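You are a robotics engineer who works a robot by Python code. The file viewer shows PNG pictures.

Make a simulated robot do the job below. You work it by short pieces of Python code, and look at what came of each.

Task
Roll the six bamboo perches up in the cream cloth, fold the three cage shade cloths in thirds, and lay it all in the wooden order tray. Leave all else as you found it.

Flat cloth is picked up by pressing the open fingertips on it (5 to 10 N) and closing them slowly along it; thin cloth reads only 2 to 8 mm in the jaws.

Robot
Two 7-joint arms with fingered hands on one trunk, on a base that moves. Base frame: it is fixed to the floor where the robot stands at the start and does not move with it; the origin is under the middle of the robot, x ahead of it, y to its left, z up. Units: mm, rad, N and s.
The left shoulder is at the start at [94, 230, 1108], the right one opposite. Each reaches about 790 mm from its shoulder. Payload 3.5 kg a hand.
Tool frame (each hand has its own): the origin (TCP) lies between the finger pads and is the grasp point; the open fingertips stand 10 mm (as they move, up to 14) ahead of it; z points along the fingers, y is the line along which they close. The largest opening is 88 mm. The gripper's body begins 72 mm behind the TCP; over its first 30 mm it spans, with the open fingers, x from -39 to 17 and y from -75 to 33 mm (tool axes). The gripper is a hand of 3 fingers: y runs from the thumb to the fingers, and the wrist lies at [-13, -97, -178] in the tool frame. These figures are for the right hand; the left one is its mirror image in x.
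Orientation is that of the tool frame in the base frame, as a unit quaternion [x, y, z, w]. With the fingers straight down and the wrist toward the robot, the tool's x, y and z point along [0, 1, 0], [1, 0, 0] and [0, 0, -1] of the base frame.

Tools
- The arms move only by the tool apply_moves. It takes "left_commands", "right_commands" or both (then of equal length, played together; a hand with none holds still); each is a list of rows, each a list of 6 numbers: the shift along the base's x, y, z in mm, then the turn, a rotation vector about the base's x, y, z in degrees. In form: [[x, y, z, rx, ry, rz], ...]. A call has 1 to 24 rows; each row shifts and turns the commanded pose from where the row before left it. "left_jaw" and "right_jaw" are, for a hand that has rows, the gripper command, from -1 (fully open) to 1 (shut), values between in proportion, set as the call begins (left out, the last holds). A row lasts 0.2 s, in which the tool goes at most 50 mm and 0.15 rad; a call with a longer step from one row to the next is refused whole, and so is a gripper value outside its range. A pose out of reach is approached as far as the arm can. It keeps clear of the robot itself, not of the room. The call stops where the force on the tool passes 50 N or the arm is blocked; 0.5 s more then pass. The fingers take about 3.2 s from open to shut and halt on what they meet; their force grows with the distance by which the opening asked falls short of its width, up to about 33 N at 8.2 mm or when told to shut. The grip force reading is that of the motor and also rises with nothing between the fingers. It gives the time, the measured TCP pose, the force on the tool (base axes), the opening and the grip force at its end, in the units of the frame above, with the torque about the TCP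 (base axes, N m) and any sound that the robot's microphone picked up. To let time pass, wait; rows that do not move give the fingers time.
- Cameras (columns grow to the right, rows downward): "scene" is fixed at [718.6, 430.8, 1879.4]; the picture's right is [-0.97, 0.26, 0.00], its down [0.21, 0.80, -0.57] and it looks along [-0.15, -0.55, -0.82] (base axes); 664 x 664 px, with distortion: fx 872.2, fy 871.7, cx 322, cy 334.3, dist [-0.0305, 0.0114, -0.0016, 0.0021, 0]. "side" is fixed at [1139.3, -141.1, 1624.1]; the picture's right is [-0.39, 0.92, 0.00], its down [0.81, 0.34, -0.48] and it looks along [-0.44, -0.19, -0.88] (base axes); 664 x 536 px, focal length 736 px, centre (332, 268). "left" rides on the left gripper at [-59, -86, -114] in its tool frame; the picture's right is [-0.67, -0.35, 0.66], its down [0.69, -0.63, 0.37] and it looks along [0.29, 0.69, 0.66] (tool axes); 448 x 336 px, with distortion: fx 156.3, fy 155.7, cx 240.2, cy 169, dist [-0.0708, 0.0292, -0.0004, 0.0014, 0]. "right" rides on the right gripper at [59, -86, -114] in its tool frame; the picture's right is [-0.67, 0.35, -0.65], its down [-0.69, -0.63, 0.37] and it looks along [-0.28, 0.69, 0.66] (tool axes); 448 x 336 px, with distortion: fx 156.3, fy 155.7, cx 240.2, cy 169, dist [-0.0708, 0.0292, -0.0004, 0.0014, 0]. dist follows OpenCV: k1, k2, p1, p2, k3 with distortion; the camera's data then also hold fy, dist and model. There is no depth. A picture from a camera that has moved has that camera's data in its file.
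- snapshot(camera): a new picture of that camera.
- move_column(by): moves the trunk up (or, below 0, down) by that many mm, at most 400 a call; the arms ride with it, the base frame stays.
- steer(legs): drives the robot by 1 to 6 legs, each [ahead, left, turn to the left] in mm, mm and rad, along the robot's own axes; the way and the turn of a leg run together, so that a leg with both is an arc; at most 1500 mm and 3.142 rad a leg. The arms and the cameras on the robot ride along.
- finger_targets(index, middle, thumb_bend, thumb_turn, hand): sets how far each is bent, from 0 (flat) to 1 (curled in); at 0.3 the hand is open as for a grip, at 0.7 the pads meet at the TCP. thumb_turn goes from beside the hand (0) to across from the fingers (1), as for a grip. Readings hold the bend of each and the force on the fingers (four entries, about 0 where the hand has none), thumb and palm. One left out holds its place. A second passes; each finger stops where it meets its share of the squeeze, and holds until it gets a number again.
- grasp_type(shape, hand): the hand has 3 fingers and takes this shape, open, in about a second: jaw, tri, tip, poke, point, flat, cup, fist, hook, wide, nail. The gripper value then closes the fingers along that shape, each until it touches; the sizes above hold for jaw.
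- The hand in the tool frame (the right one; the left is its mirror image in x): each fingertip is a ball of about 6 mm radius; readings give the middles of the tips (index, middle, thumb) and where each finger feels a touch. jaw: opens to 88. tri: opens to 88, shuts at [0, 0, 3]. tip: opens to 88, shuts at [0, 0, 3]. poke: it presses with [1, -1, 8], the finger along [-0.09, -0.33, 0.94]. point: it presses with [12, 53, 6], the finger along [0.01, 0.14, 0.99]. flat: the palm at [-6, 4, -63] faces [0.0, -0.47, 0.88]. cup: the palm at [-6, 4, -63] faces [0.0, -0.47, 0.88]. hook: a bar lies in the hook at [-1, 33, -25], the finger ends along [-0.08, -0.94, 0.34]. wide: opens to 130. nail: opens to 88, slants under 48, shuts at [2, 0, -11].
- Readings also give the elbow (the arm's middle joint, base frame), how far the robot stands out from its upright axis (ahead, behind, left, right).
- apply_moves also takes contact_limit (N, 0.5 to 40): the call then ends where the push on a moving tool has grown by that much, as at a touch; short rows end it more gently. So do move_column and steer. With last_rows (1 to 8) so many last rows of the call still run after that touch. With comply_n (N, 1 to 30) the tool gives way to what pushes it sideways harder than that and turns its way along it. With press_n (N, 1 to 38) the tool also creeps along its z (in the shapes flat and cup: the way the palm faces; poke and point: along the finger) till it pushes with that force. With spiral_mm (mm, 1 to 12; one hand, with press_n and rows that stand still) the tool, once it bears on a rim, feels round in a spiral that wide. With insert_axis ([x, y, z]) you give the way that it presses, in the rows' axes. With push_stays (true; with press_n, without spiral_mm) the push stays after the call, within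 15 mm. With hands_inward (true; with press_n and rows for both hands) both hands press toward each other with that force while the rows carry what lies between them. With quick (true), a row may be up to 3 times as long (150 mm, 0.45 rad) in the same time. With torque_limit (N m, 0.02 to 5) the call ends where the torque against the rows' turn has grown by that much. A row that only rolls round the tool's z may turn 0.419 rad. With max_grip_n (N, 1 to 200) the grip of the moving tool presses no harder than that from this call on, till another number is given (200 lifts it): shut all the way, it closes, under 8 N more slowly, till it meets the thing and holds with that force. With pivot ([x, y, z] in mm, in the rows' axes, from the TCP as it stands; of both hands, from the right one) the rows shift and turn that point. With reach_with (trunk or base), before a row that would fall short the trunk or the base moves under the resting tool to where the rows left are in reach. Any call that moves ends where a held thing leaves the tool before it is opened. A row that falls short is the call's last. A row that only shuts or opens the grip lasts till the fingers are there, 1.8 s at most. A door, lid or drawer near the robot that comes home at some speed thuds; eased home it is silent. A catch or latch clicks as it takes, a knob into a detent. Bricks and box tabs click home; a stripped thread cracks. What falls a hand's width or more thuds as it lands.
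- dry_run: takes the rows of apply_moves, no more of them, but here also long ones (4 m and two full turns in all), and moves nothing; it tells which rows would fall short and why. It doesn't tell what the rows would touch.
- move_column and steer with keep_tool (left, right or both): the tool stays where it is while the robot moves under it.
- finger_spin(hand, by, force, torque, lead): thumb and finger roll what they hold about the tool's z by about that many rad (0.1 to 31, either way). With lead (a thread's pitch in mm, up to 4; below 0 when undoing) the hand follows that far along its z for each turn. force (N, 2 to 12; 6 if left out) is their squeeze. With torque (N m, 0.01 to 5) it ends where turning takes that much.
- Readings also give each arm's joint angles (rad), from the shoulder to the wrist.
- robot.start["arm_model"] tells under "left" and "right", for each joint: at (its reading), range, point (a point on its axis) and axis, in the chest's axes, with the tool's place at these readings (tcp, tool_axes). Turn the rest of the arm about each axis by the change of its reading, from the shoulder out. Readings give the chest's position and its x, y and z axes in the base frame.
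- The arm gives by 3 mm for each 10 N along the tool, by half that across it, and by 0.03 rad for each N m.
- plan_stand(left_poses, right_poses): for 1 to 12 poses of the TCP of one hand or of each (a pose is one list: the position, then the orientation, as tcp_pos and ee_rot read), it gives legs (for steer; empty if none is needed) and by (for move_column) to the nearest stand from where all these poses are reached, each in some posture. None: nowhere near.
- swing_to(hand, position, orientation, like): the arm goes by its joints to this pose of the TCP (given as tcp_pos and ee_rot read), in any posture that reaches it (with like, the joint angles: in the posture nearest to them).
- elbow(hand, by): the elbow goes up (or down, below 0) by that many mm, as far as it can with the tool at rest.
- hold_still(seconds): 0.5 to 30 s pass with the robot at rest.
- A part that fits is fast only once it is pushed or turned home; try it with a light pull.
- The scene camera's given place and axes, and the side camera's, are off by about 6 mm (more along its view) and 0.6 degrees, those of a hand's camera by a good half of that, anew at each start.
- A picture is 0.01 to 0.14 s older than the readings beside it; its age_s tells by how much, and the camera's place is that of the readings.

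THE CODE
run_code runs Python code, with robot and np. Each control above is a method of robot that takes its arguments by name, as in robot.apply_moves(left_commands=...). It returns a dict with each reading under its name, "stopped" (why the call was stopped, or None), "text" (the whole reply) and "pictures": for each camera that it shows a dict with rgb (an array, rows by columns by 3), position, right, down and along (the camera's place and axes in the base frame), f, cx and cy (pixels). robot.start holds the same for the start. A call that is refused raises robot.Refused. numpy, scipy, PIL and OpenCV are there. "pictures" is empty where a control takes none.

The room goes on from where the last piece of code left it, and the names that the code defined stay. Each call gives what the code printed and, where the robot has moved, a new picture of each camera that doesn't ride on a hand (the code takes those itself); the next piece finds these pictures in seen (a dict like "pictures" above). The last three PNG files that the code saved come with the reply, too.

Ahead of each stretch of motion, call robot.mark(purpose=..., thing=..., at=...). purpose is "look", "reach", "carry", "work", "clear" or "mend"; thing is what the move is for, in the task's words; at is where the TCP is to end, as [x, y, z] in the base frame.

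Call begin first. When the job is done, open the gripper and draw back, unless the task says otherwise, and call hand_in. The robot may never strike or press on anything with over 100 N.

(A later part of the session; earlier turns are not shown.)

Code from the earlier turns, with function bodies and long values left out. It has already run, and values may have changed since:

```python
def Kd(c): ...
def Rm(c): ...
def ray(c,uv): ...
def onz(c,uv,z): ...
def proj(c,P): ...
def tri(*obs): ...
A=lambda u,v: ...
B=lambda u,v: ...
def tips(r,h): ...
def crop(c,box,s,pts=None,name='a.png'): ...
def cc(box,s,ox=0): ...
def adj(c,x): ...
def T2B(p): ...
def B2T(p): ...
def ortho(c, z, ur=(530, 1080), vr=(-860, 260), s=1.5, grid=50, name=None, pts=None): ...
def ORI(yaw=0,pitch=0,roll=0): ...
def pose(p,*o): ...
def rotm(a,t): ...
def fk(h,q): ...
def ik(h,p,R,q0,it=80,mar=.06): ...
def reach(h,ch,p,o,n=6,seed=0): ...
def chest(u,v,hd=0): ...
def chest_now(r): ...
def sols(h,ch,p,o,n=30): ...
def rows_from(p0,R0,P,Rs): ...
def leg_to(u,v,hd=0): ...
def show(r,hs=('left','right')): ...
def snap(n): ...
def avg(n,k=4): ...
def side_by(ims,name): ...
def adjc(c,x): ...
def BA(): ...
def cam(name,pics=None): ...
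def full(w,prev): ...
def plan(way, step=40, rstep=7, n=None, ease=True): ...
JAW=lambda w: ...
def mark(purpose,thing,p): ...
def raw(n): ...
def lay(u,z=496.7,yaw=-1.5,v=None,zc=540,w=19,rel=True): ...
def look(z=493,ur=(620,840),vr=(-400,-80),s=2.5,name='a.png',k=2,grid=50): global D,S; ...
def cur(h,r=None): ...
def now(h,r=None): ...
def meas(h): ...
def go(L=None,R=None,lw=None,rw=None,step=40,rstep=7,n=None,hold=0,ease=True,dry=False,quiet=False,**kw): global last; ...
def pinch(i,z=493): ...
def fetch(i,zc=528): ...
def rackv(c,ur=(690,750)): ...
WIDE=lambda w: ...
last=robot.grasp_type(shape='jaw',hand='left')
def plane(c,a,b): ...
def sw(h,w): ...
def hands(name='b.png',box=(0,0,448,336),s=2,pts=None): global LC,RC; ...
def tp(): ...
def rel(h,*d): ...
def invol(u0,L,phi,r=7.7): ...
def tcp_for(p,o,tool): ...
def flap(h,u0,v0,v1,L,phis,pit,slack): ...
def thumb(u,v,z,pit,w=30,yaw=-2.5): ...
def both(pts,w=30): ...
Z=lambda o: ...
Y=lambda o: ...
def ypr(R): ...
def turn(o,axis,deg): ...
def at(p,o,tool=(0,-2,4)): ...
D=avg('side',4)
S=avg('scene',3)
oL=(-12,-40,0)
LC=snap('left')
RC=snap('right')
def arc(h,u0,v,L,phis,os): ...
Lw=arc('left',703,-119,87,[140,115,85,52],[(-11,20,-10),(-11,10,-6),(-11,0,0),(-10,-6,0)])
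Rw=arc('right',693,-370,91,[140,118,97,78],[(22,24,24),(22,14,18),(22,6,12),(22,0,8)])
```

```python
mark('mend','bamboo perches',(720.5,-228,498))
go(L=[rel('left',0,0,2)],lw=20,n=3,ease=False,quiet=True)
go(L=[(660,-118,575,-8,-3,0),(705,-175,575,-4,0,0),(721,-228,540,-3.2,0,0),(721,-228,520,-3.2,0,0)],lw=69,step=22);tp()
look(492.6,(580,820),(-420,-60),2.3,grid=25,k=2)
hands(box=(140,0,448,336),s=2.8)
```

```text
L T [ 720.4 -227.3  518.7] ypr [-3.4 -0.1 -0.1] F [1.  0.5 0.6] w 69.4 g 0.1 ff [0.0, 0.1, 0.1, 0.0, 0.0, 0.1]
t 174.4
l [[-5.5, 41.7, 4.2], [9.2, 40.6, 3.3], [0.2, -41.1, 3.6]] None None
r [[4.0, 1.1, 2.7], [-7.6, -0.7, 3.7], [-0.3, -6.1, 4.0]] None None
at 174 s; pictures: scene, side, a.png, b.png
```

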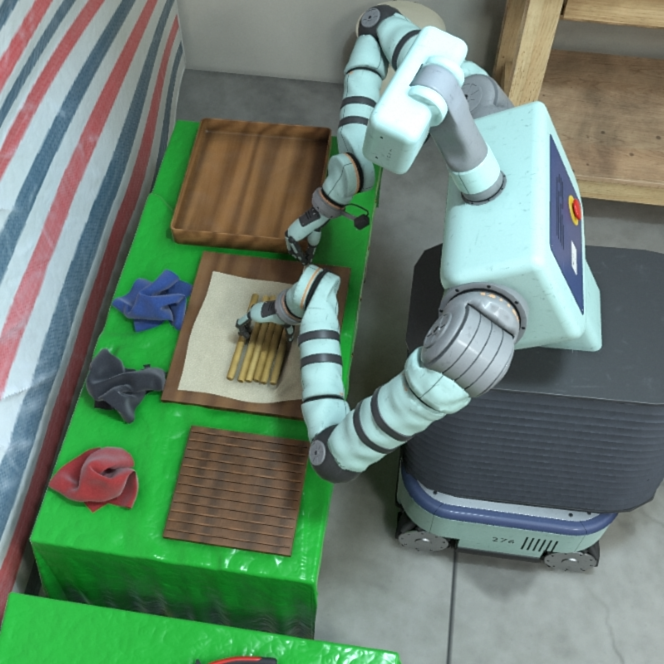

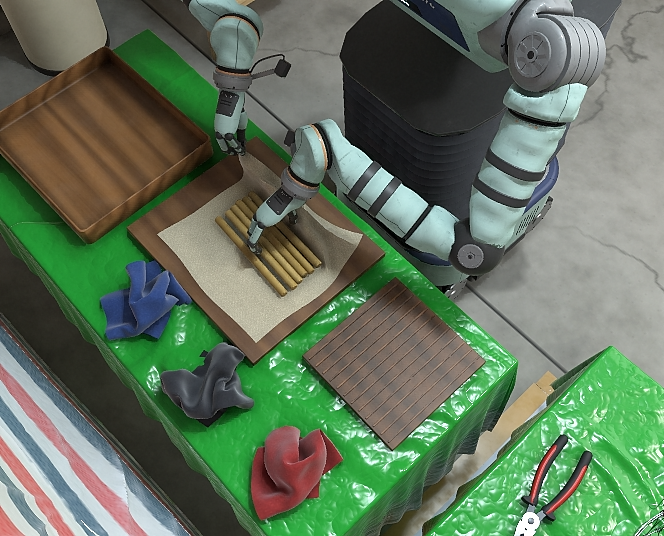

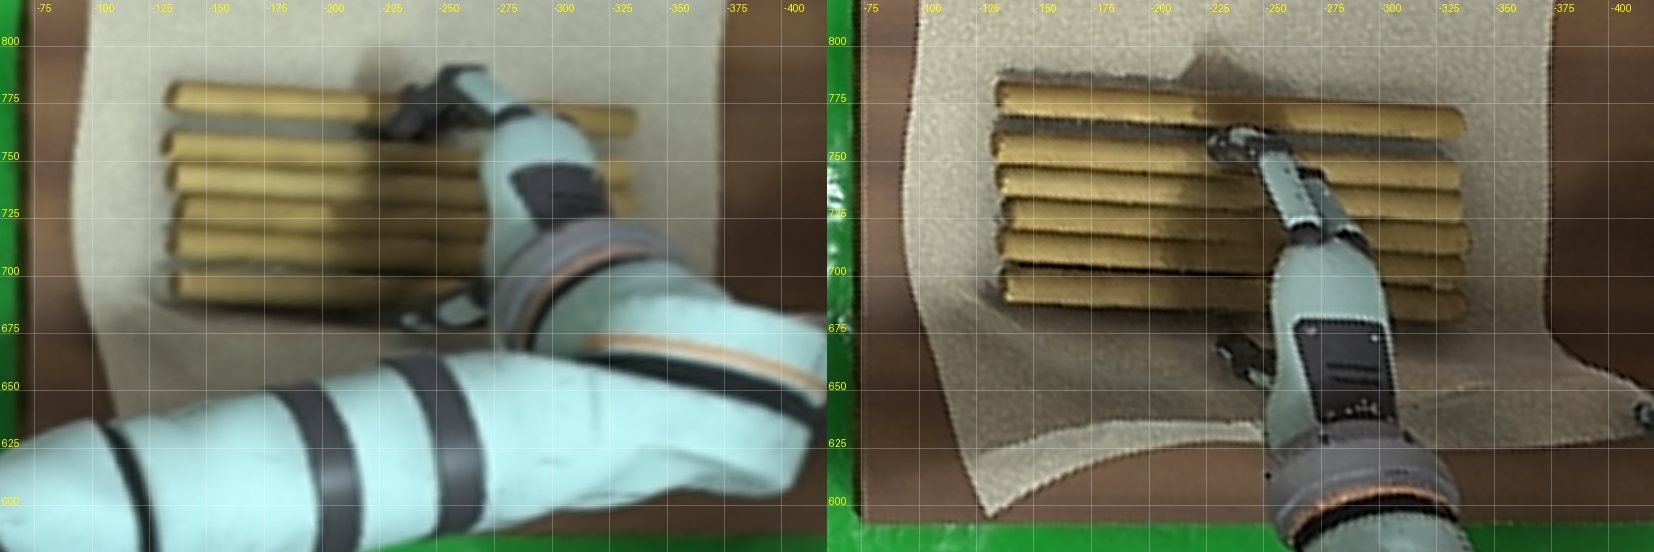

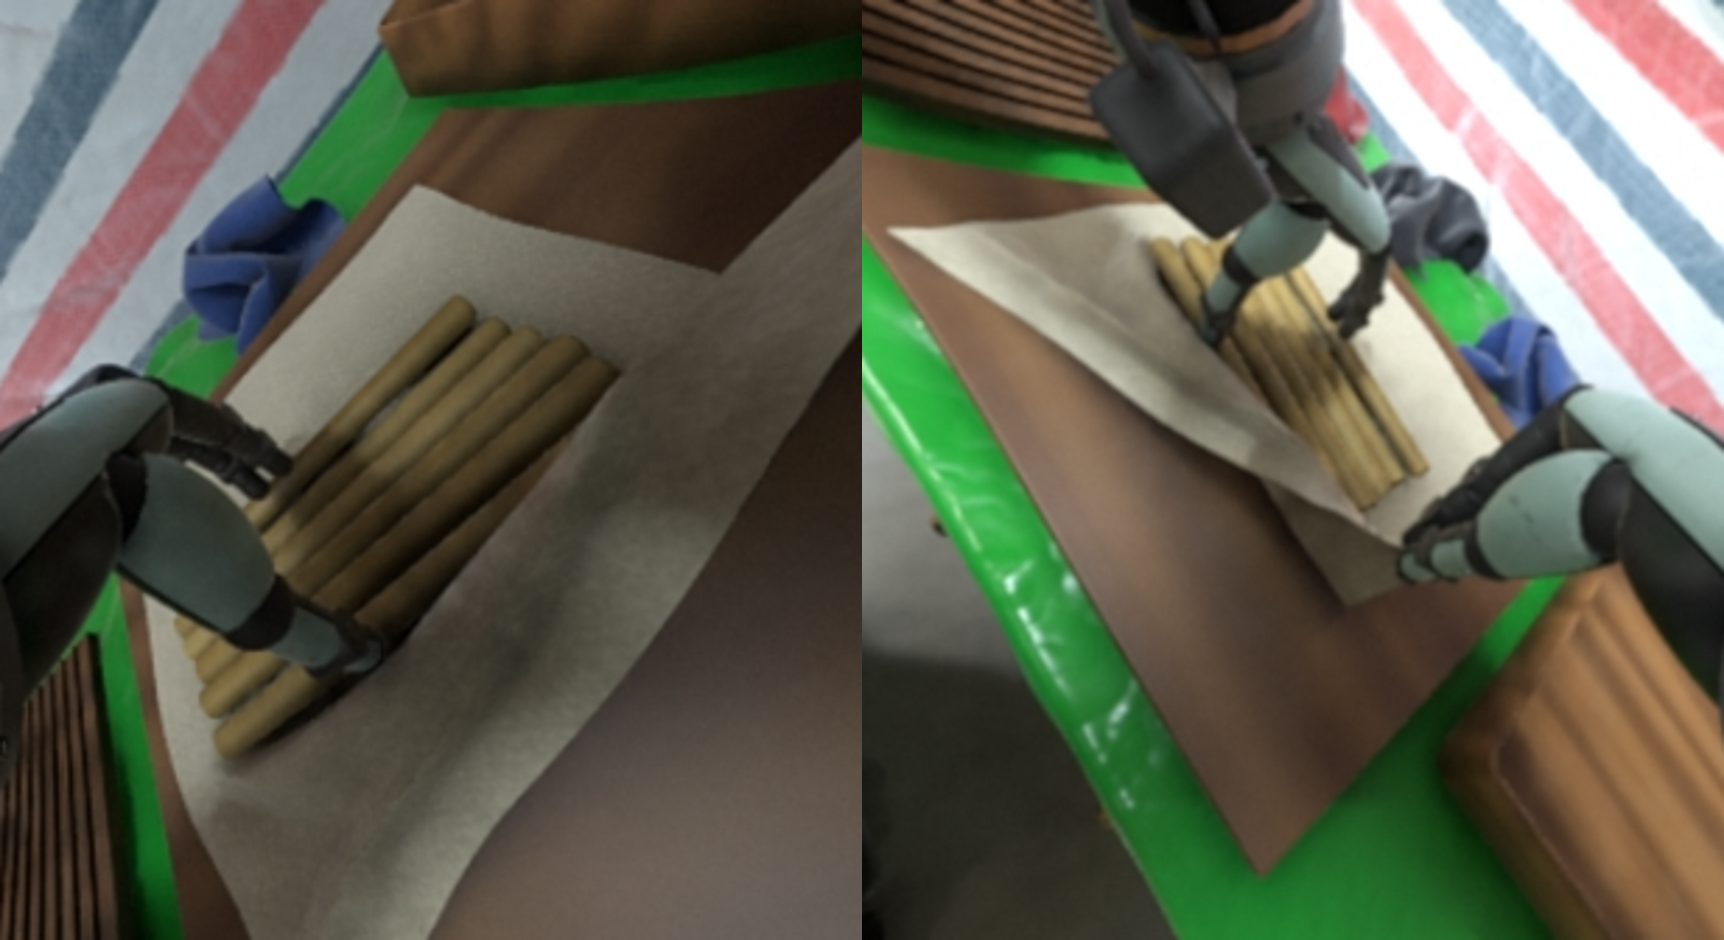

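```python
mark('mend','bamboo perch',(779,-233,495))
go(L=[(779,-233,516,-3.4,0,0)],lw=20,n=9)
go(L=[(779,-233,505,-3.4,0,0)],step=5,quiet=True)
go(L=[(780,-233,495,-3.4,0,0)],step=2.5,ease=False,contact_limit=6);tp()
look(492.6,(660,820),(-380,-100),2.9,grid=25,k=2)
```

```text
L T [ 778.4 -231.1  515.3] ypr [-3.4 -0.1 -0.2] F [ 0.9  0.1 -0.2] w 19.9 g 0.1 ff [0.1, 0.0, 0.0, 0.1, 0.0, 0.0]
t 177.0
L T [ 779.7 -231.5  494.5] ypr [-3.4 -0.1 -0.2] F [0.7 1.  3.3] w 19.9 g 0.0 ff [0.1, 0.0, 0.0, 0.0, 0.6, 0.1]
t 179.3
l [[-4.9, 16.0, 3.3], [9.2, 16.7, 3.6], [-0.9, -16.0, 2.6]] [None, None, [-2.0, -20.4, 7.6]] None
r [[4.0, 1.1, 2.7], [-7.6, -0.7, 3.7], [-0.3, -6.1, 4.0]] None None
at 180 s; pictures: scene, side, a.png
```

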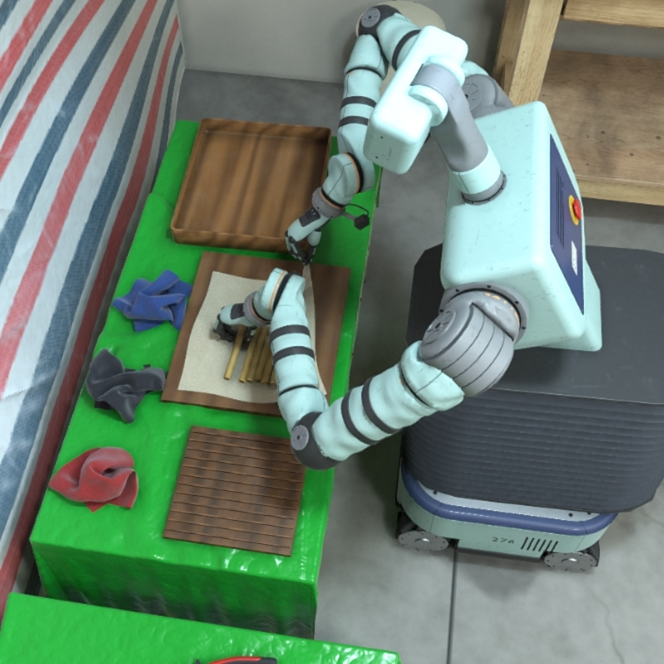

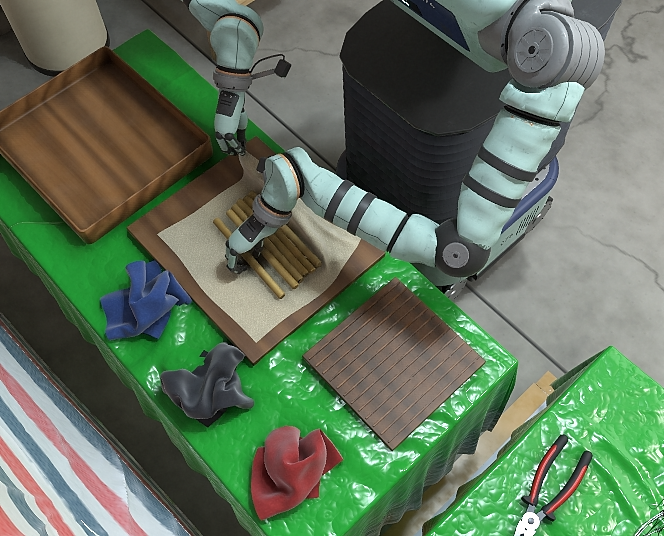

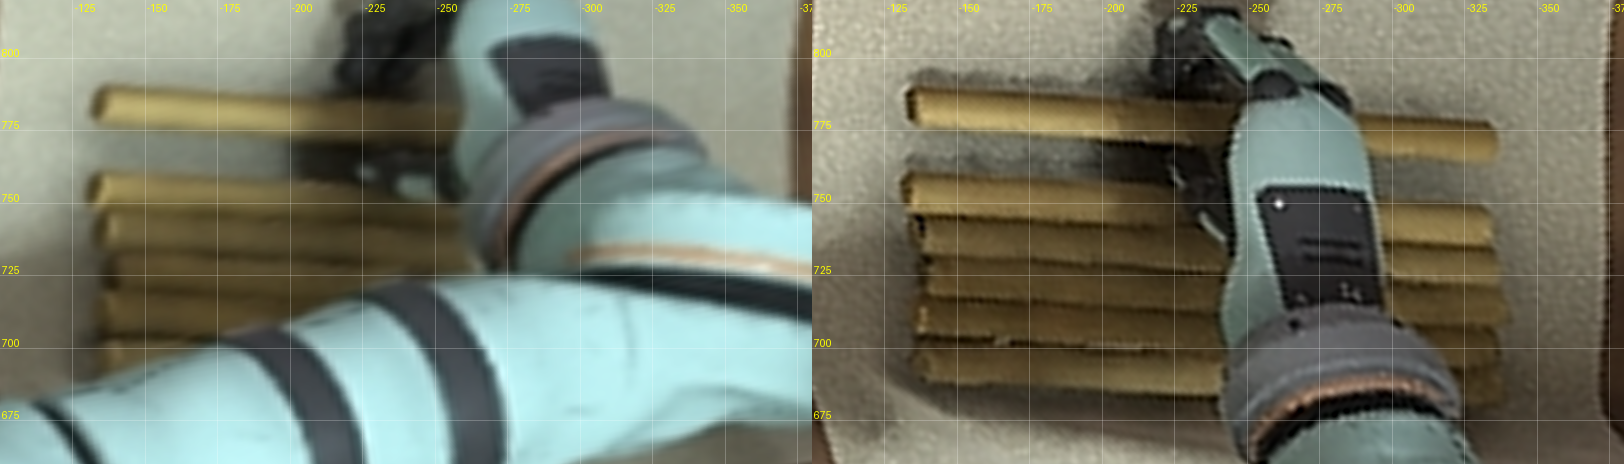

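```python
go(L=[(777.5,-233,495.6,-3.4,0,0)],lw=0,n=1,hold=5,max_grip_n=4.5,ease=False);tp()
go(L=[(777,-233,512,-3.4),(745,-233,524,-3.4),(712.5,-234,519,-3.4)],step=12);tp()
look(515.5,(660,820),(-380,-100),2.9,grid=25,k=2)
look(492.6,(660,820),(-380,-100),2.9,grid=25,k=2,name='c.png')
crop(snap('left'),(150,60,448,300),3.5,None,'b.png')
```

```text
L T [ 777.1 -231.6  494.7] ypr [-3.4  0.  -0.3] F [ 0.7 -0.3  2.5] w 9.0 g 4.4 ff [2.9, 2.6, 0.0, 0.1, 5.4, 0.0]
t 181.0
l [[-5.0, 10.8, 3.0], [9.2, 11.7, 2.8], [0.1, -11.2, 2.9]] [[-6.1, 7.3, 3.1], [9.0, 6.9, 2.6], [0.2, -7.1, 3.3]] [0.55, -0.19, 2.73]
r [[4.0, 1.1, 2.7], [-7.6, -0.7, 3.7], [-0.3, -6.1, 4.0]] None [0.16, 0.15, 0.73]
L T [ 711.9 -232.1  518. ] ypr [-3.3 -0.1 -0.2] F [ 0.7 -0.1 -0.4] w 9.0 g 4.4 ff [3.0, 2.4, 0.1, 0.0, 5.5, 0.0]
t 183.2
l [[-5.0, 10.8, 3.0], [9.2, 11.7, 2.8], [0.1, -11.2, 2.9]] [[-5.3, 6.7, 2.3], [9.3, 6.5, 4.1], [-0.9, -6.8, 3.0]] None
r [[4.0, 1.1, 2.7], [-7.6, -0.7, 3.7], [-0.3, -6.1, 4.0]] None None
at 183 s; pictures: scene, side, a.png, c.png, b.png
```

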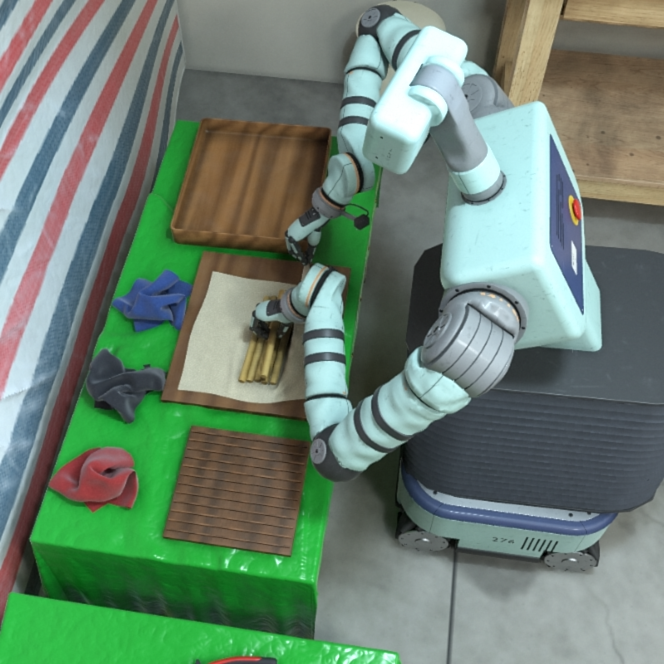

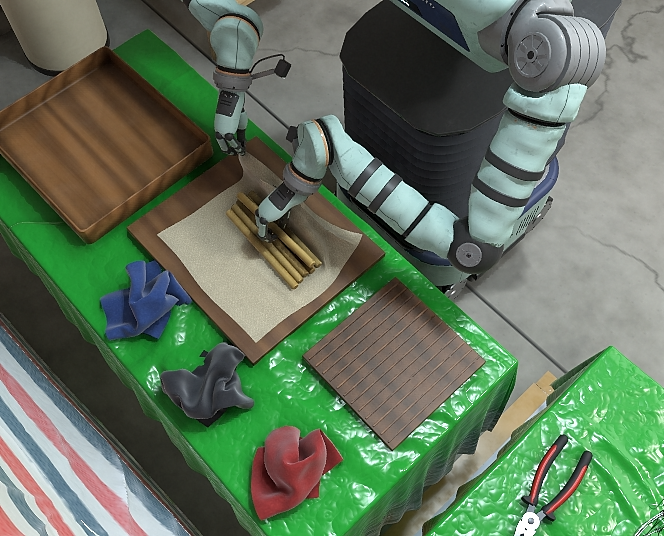

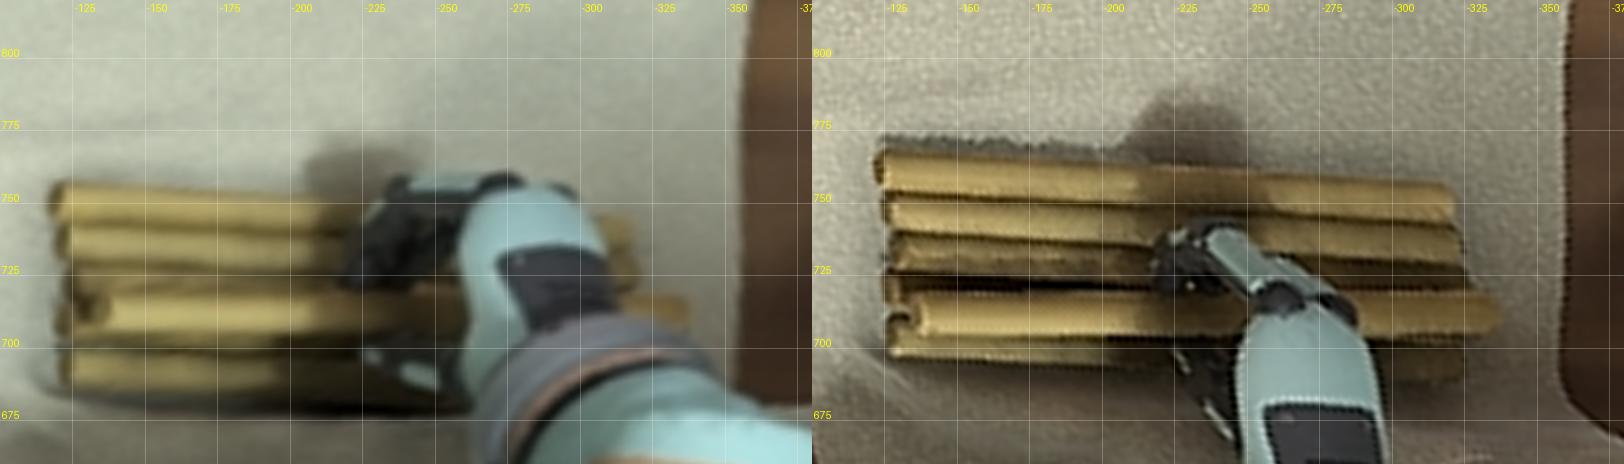

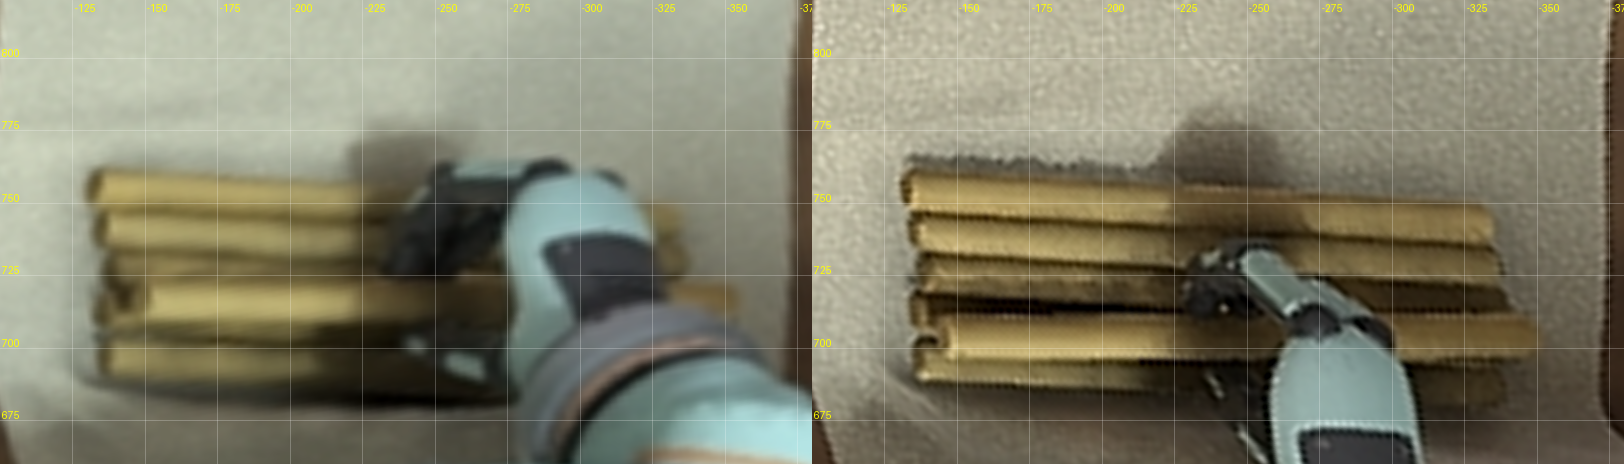

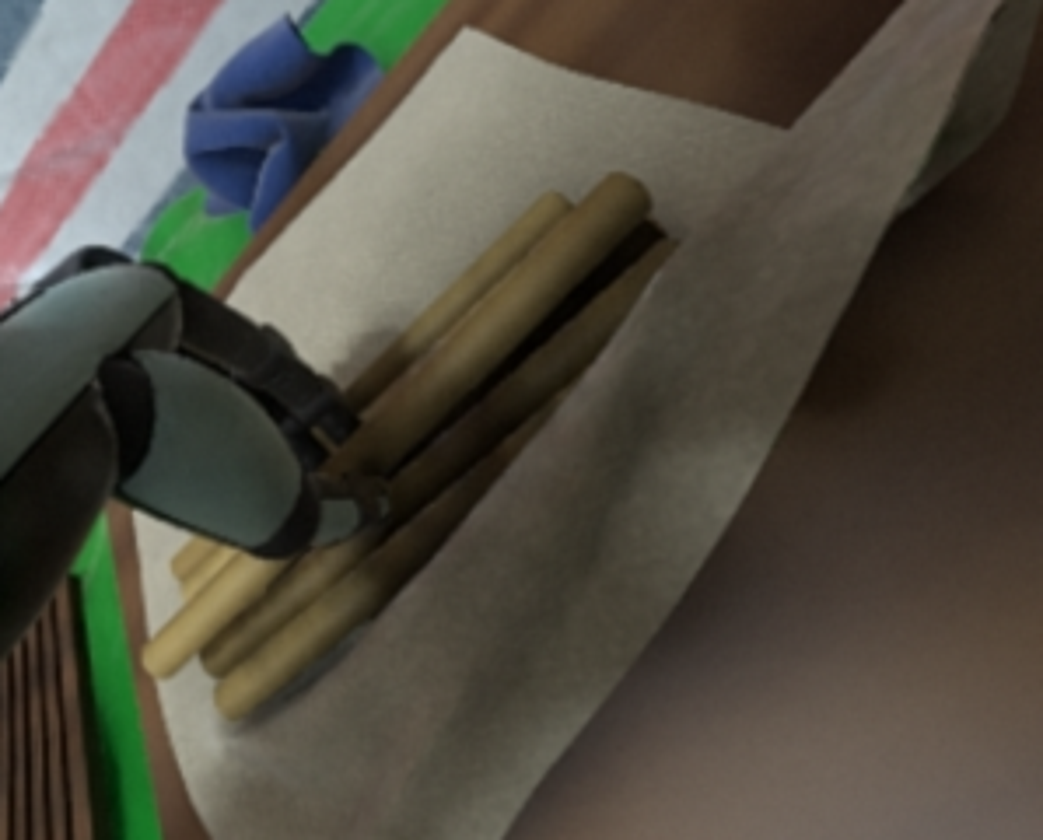

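```python
look(493,(560,920),(-450,-60),2.0)
hands()
side_by([crop(S,(150,200,520,570),2,None,None),crop(D,(100,100,470,470),2,None,None)],'c.png')
show(last)
```

```text
L T [ 711.9 -232.1  518. ] ypr [-3.3 -0.1 -0.2] F [ 0.7 -0.1 -0.4] w 9.0 g 4.4 ff [3.0, 2.4, 0.1, 0.0, 5.5, 0.0]
R T [ 671.  -371.1  574.1] ypr [21.8  0.1  7.9] F [1.3 0.2 0.3] w 0.0 g 7.9 ff [0.0, 0.0, 0.0, 0.0, 0.0, 0.1]
t 183.2
at 183 s; pictures: a.png, b.png, c.png
```

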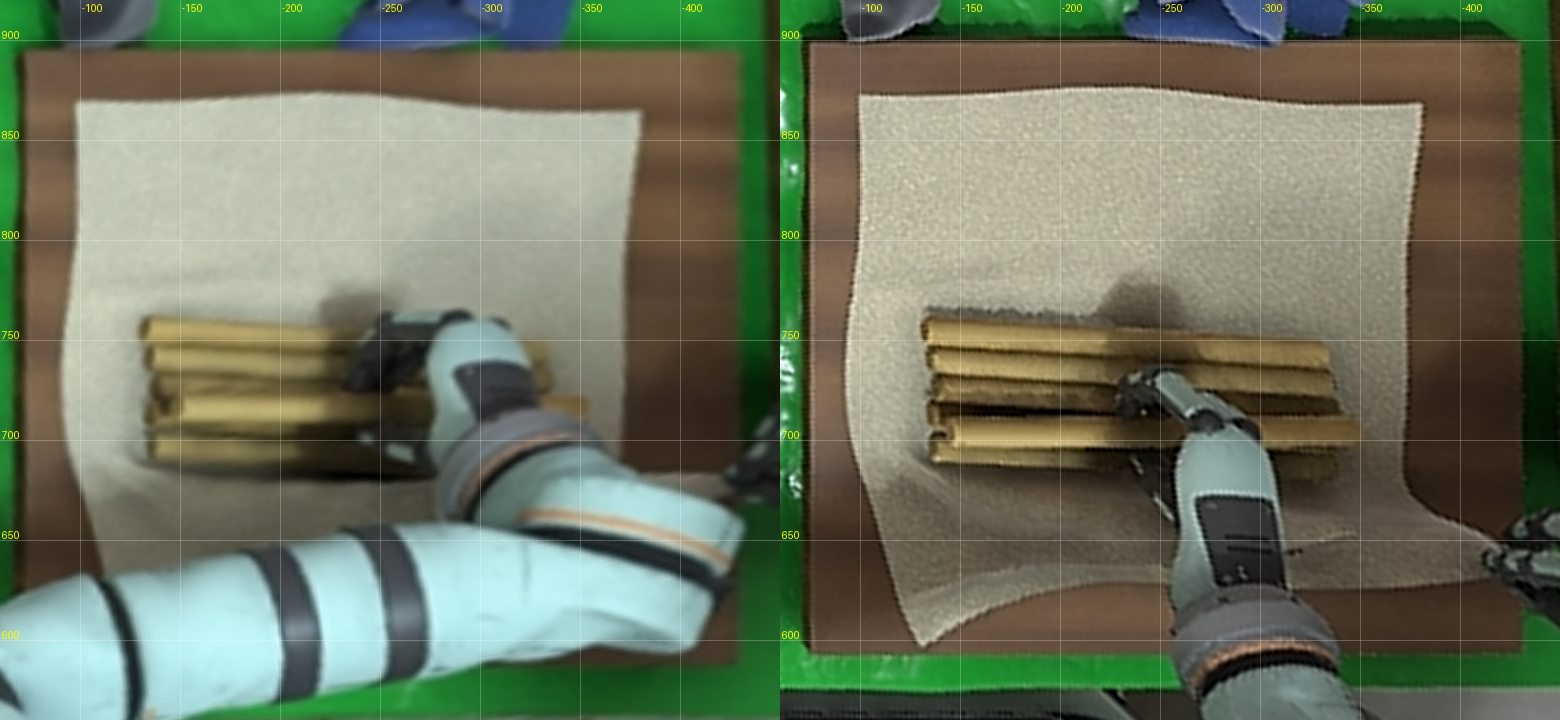

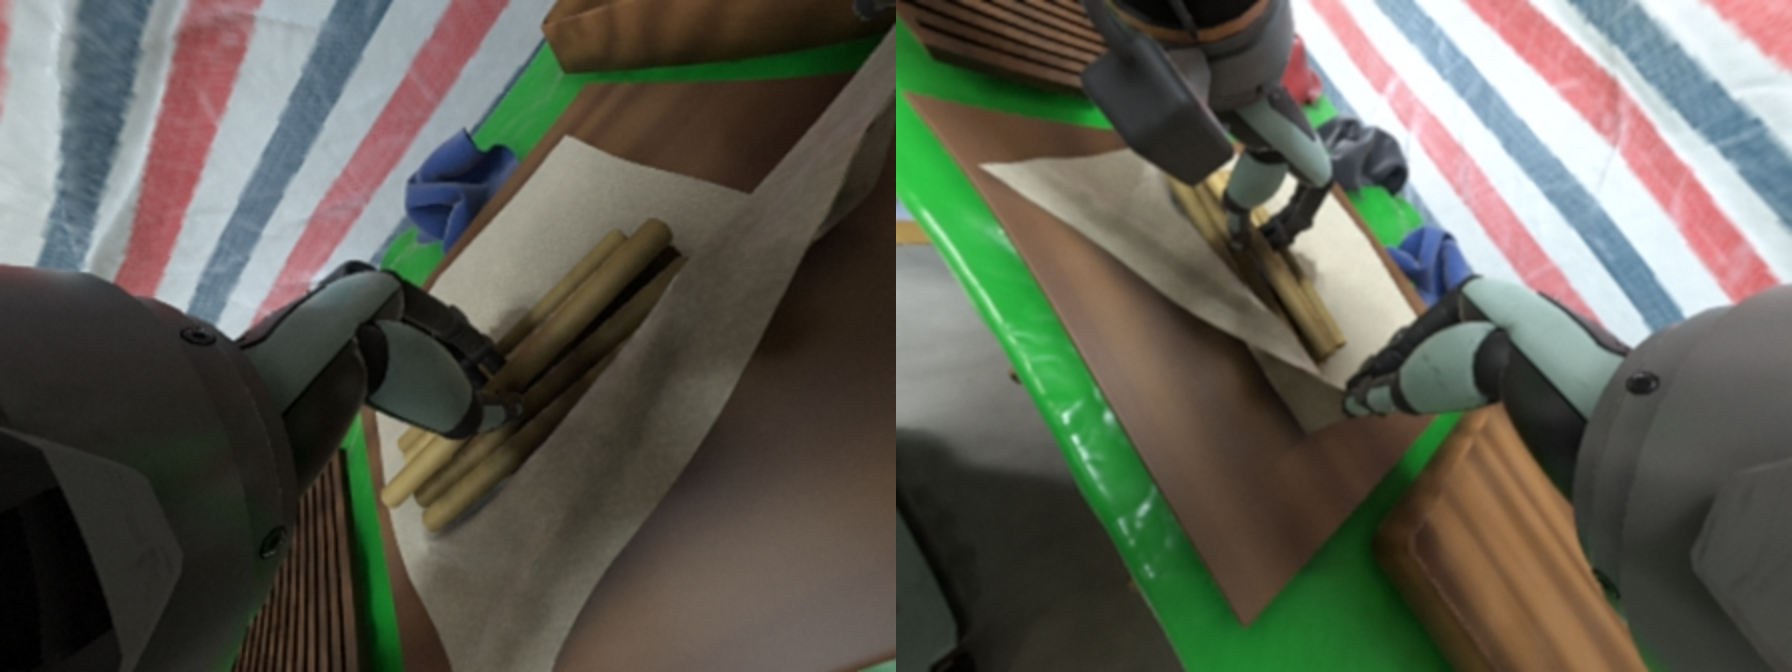

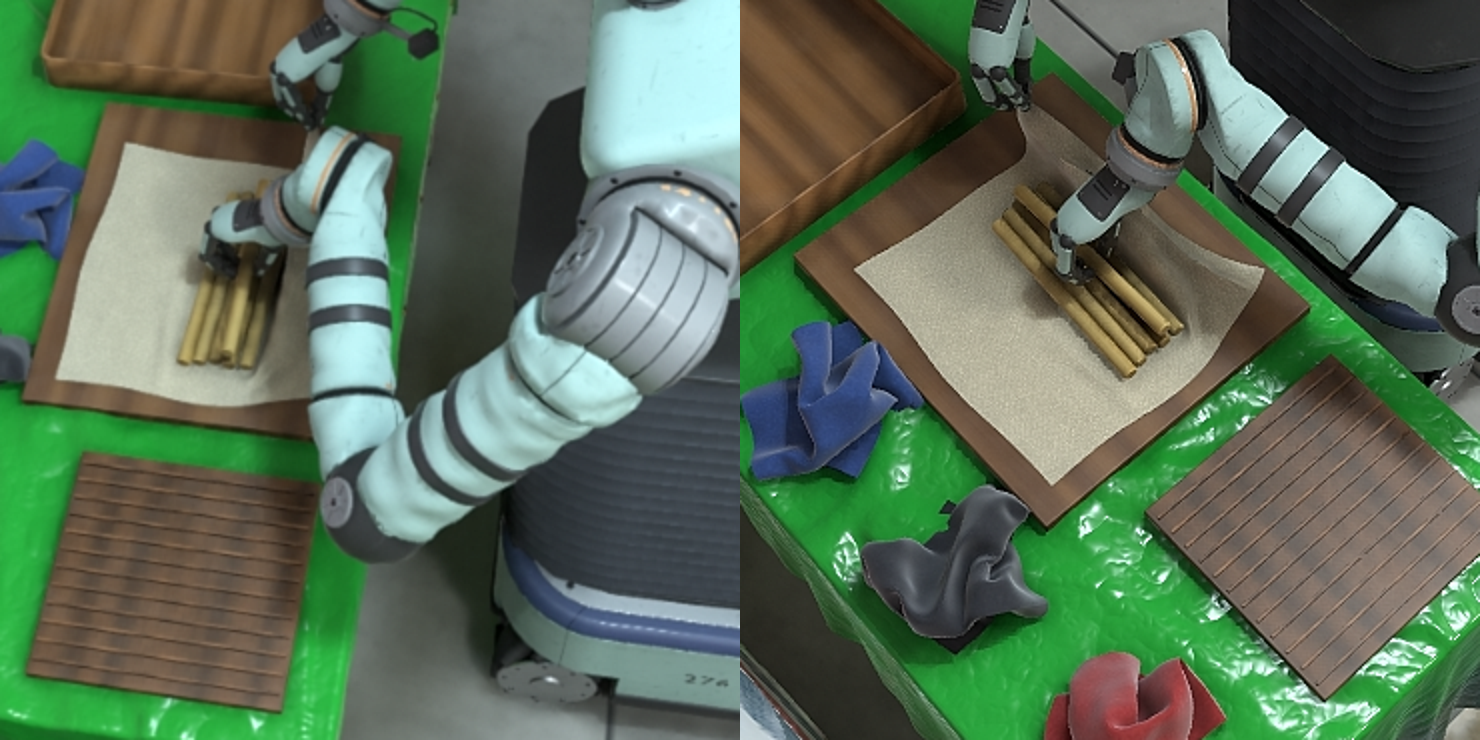

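```python
crop(RC,(20,50,280,260),5,None,'a.png');crop(D,(230,130,400,290),7,None,'b.png');crop(LC,(170,0,448,336),3,None,'c.png')
```

```text
at 183 s; pictures: a.png, b.png, c.png
```

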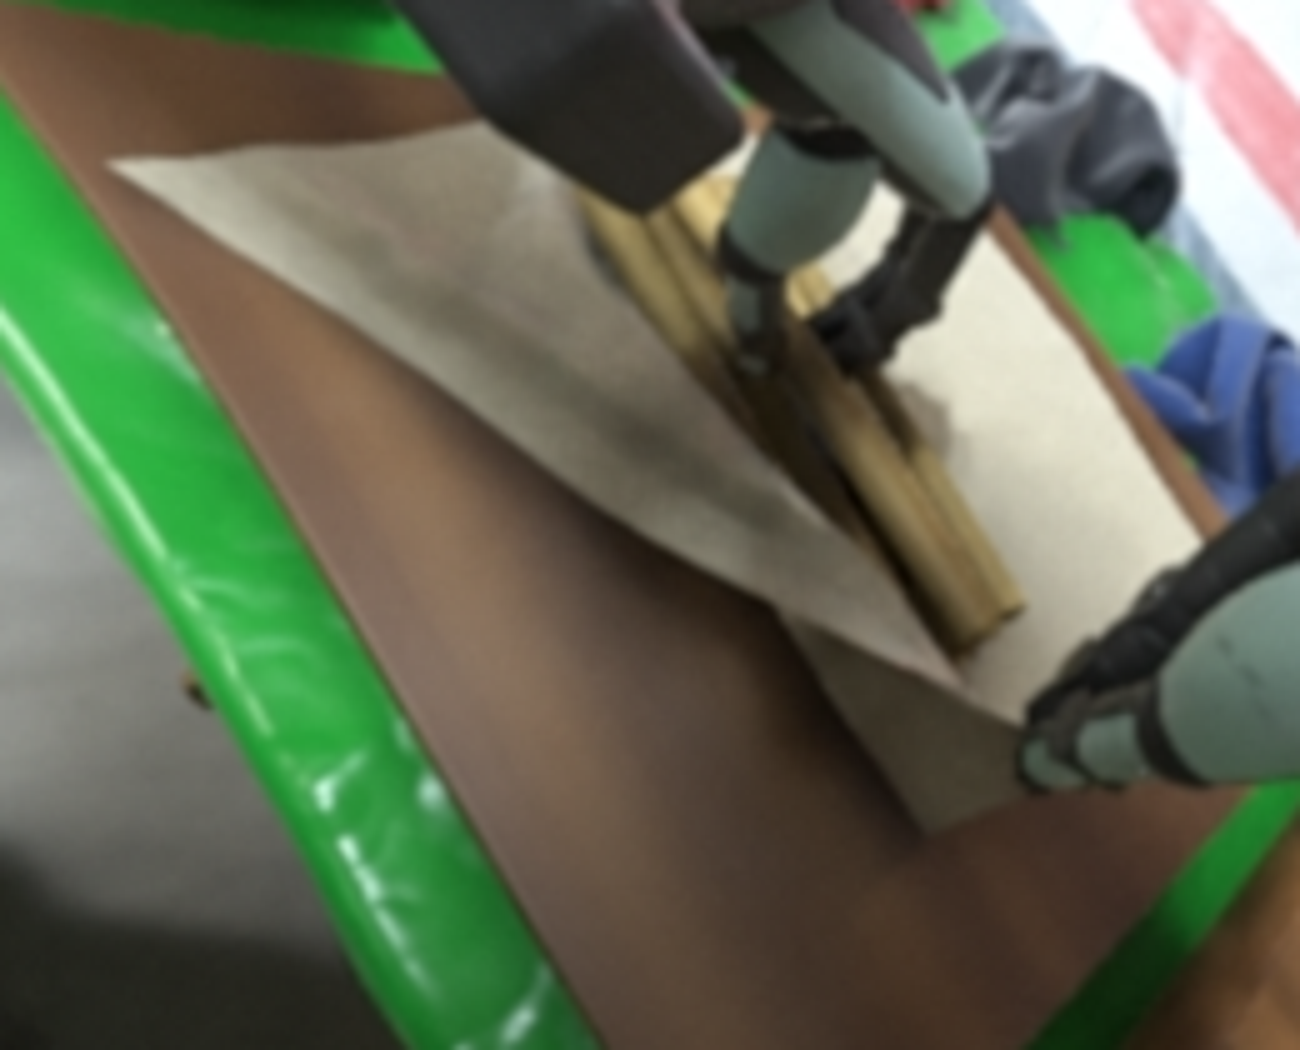

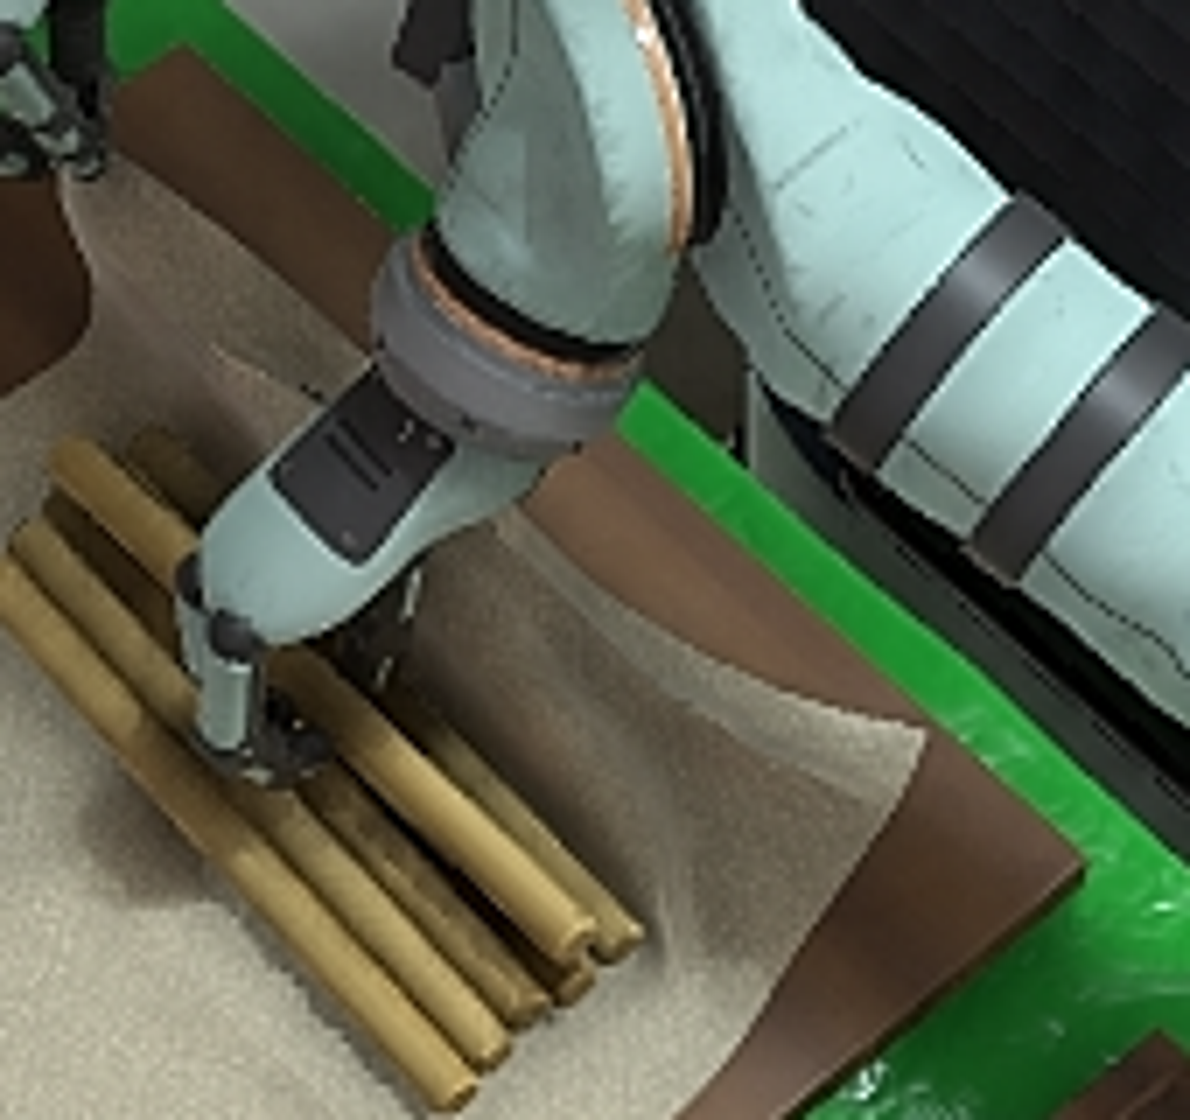

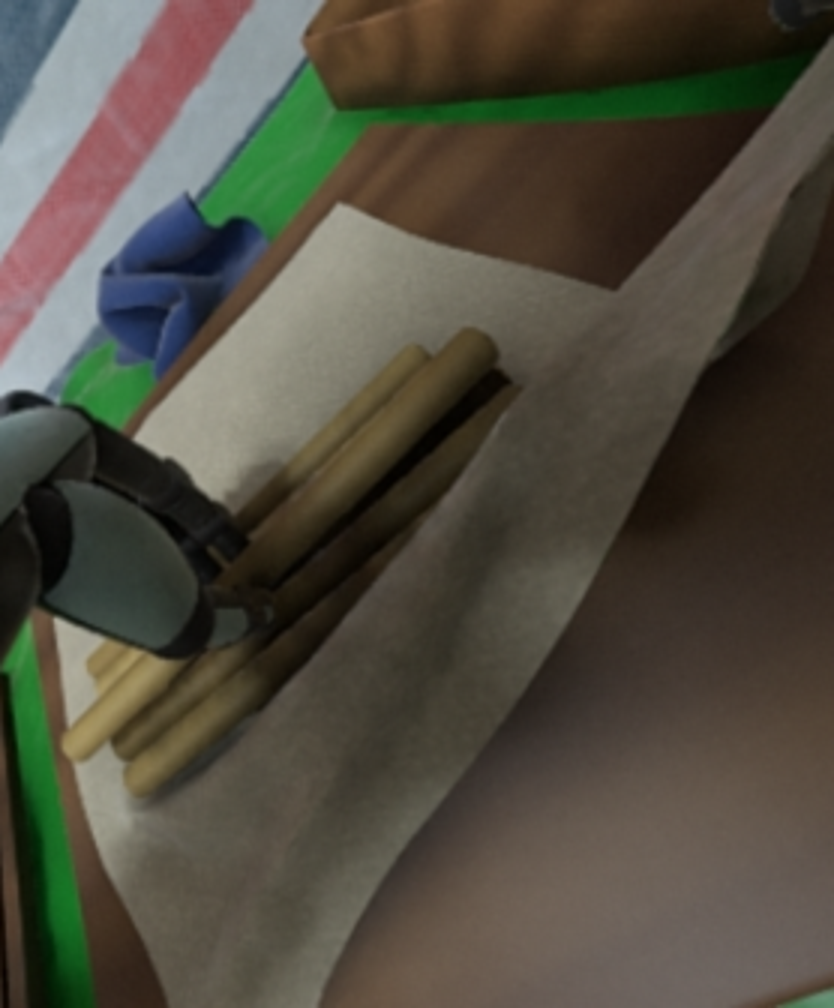

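```python
def curve3d(c1,pts1,c2,poly2,n=40):
    poly=np.array(poly2,float);t=np.linspace(0,len(poly)-1,n*len(poly))
    P2=np.c_[np.interp(t,np.arange(len(poly)),poly[:,0]),np.interp(t,np.arange(len(poly)),poly[:,1])]
    out=[]
    for p in pts1:
        o1,v1=ray(c1,p);zs=np.arange(465,760,.5);Q=o1+np.outer((zs-o1[2])/v1[2],v1)
        pr=proj(c2,Q);dd=np.linalg.norm(pr[:,None]-P2[None],axis=2).min(1);i=dd.argmin()
        out.append((*B2T(Q[i]),dd[i]))
    return np.array(out)
fd=cc((230,130),7);fr=cc((20,50),5);fl_=cc((170,0),3)
ptsD=[fd(*p) for p in[(925,732),(870,720),(810,706),(730,678),(650,638),(570,580),(515,512),(360,355),(230,245),(115,155)]]
print(curve3d(D,ptsD,RC,[fr(*p) for p in[(108,163),(200,228),(300,288),(400,360),(500,440),(600,515),(700,570),(770,603),(900,665),(1020,725)]]).round(1))
print(curve3d(D,ptsD,LC,[fl_(*p) for p in[(320,1005),(345,935),(410,845),(490,750),(560,635),(620,530),(710,360),(800,180)]]).round(1))
```

```text
[[ 595.4 -132.3  489.5    0.7]
 [ 602.3 -145.5  487.     0.1]
 [ 610.3 -159.6  486.     0.1]
 [ 619.8 -179.9  486.     0.1]
 [ 627.6 -202.1  488.     0.2]
 [ 633.2 -226.8  493.5    0.2]
 [ 634.6 -246.2  505.5    0.2]
 [ 643.2 -295.3  533.     0.2]
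 [ 654.3 -331.5  554.5    0.1]
 [ 664.4 -362.8  571.     0.3]]
[[ 586.3 -140.6  469.    66.3]
 [ 596.1 -151.4  473.    40.1]
 [ 606.7 -163.2  477.5   15.8]
 [ 618.5 -181.2  483.     0.2]
 [ 626.4 -203.5  485.     0.1]
 [ 632.  -228.3  490.5    0.4]
 [ 633.6 -247.5  503.     0.2]
 [ 642.6 -296.2  531.5    0.1]
 [ 652.6 -334.   550.5    0.6]
 [ 667.1 -358.6  577.5   78.4]]
at 183 s; pictures: none, as the robot has not moved
```

```python
def campos(h,w): return np.array(w[:3])+B2T(ORI(*w[3:6]).apply([-59 if h=='left' else 59,-86,-114]))
def climb(phi,T=(678,492.6),C=(733,492.6),r=26.5,v=-234,yaw=-3.4):
    F=np.array(C)+r*np.array([np.cos(np.radians(phi)),np.sin(np.radians(phi))]);dd=F-np.array(T)
    pit=-np.degrees(np.arctan2(dd[1],dd[0]));m=(F+np.array(T))/2
    o_=(yaw,pit,0);return (*tcp_for((m[0],v,m[1]),o_,(0,0,2.7)),*o_),np.linalg.norm(dd)-12.6
Rw=(657,-368,550,22,0,10)
print('now',np.linalg.norm(campos('left',now('left'))-campos('right',now('right'))),campos('left',now('left'))-campos('right',now('right')))
for ph in(0,15,30,45,60,75,90,105):
    w,op=climb(ph);print(ph,np.round(w,1),round(op,1),(campos('left',w)-campos('right',Rw)).round(),sw('left',w))
print(sw('right',Rw))
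print(last['left_finger tips'] if 'left_finger tips' in last else [k for k in last.keys()])
```

```text
now 108.23047068025116 [ 48.   74.7 -61.8]
0 [ 718.8 -234.   495.3   -3.4   -0.     0. ] 68.9 [ 66.  77. -63.] (array([ 623., -215.,  673.]), 392)
15 [ 718.1 -234.   498.7   -3.4   -4.9    0. ] 68.3 [ 56.  77. -67.] (array([ 607., -214.,  668.]), 385)
30 [ 716.5 -234.   501.9   -3.4   -9.6    0. ] 66.5 [ 46.  78. -73.] (array([ 592., -214.,  661.]), 380)
45 [ 714.2 -234.   504.6   -3.4  -14.3    0. ] 63.5 [ 37.  78. -79.] (array([ 577., -213.,  653.]), 376)
60 [ 711.3 -233.9  506.6   -3.4  -18.6    0. ] 59.4 [ 27.  79. -85.] (array([ 564., -212.,  644.]), 374)
75 [ 707.9 -233.9  507.9   -3.4  -22.5    0. ] 54.3 [ 19.  79. -92.] (array([ 551., -212.,  635.]), 374)
90 [ 704.3 -233.9  508.3   -3.4  -25.7    0. ] 48.5 [ 11.  79. -99.] (array([ 541., -211.,  627.]), 375)
105 [ 700.8 -233.9  507.8   -3.4  -28.     0. ] 41.9 [   5.   80. -104.] (array([ 533., -211.,  619.]), 377)
(array([ 583., -445.,  723.]), 261)
['stopped', 'text', 'clock', 'left_tcp_pos', 'left_ee_rot', 'left_force', 'left_torque', 'left_gripper_width', 'left_grip_force', 'left_shape', 'left_bend', 'left_finger forces', 'left_fingertips', 'left_touch', 'left_joint angles', 'left_elbow', 'right_tcp_pos', 'right_ee_rot', 'right_force', 'right_torque', 'right_gripper_width', 'right_grip_force', 'right_shape', 'right_bend', 'right_finger forces', 'right_fingertips', 'right_joint angles', 'right_elbow', "left joints allow a turn about the tool's z of", 'trunk travel left (down, up)', 'robot x, y, heading', 'stands out', 'chest position', 'chest axes', 'pictures']
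at 183 s; pictures: none, as the robot has not moved
```

```python
mark('mend','bamboo perch',(712.3,-235,509.3))
go(L=[(712.3,-235,509.3,-6.6,0,0)],R=[Rw],n=4,hold=1)
go(L=[rel('left',0,0,0.3)],lw=18,n=2,quiet=True)
mark('mend','bamboo perches',(719,-234,495.5))
go(L=[(717,-234.5,514,-3.6,0,0),(719.3,-234.5,511,-3.6,0,0)],lw=78,n=9,quiet=True)
c1=snap('side')
ok=go(L=[(719.3,-234.5,496,-3.6,0,0)],lw=78,n=4,hold=1)
look(493,(560,920),(-450,-60),2.0,k=1);hands()
```

```text
L T [ 711.5 -233.4  508.5] ypr [-6.5 -0.1  0.1] F [0.4 0.1 0. ] w 9.0 g 4.2 ff [3.0, 3.9, 0.0, 0.0, 5.6, 0.0]
R T [ 656.5 -368.9  550.7] ypr [21.7  0.2  9.7] F [2.1 1.9 2.8] w 0.0 g 8.2 ff [0.0, 0.0, 0.1, 0.0, 0.1, 0.0]
t 184.4
L T [ 718.9 -232.4  494.8] ypr [-3.7 -0.   0.3] F [ 1.6 -0.4 -0.6] w 80.1 g 0.1 ff [0.0, 0.0, 0.0, 0.0, 0.0, 0.1]
t 189.7
at 190 s; pictures: scene, side, a.png, b.png
```

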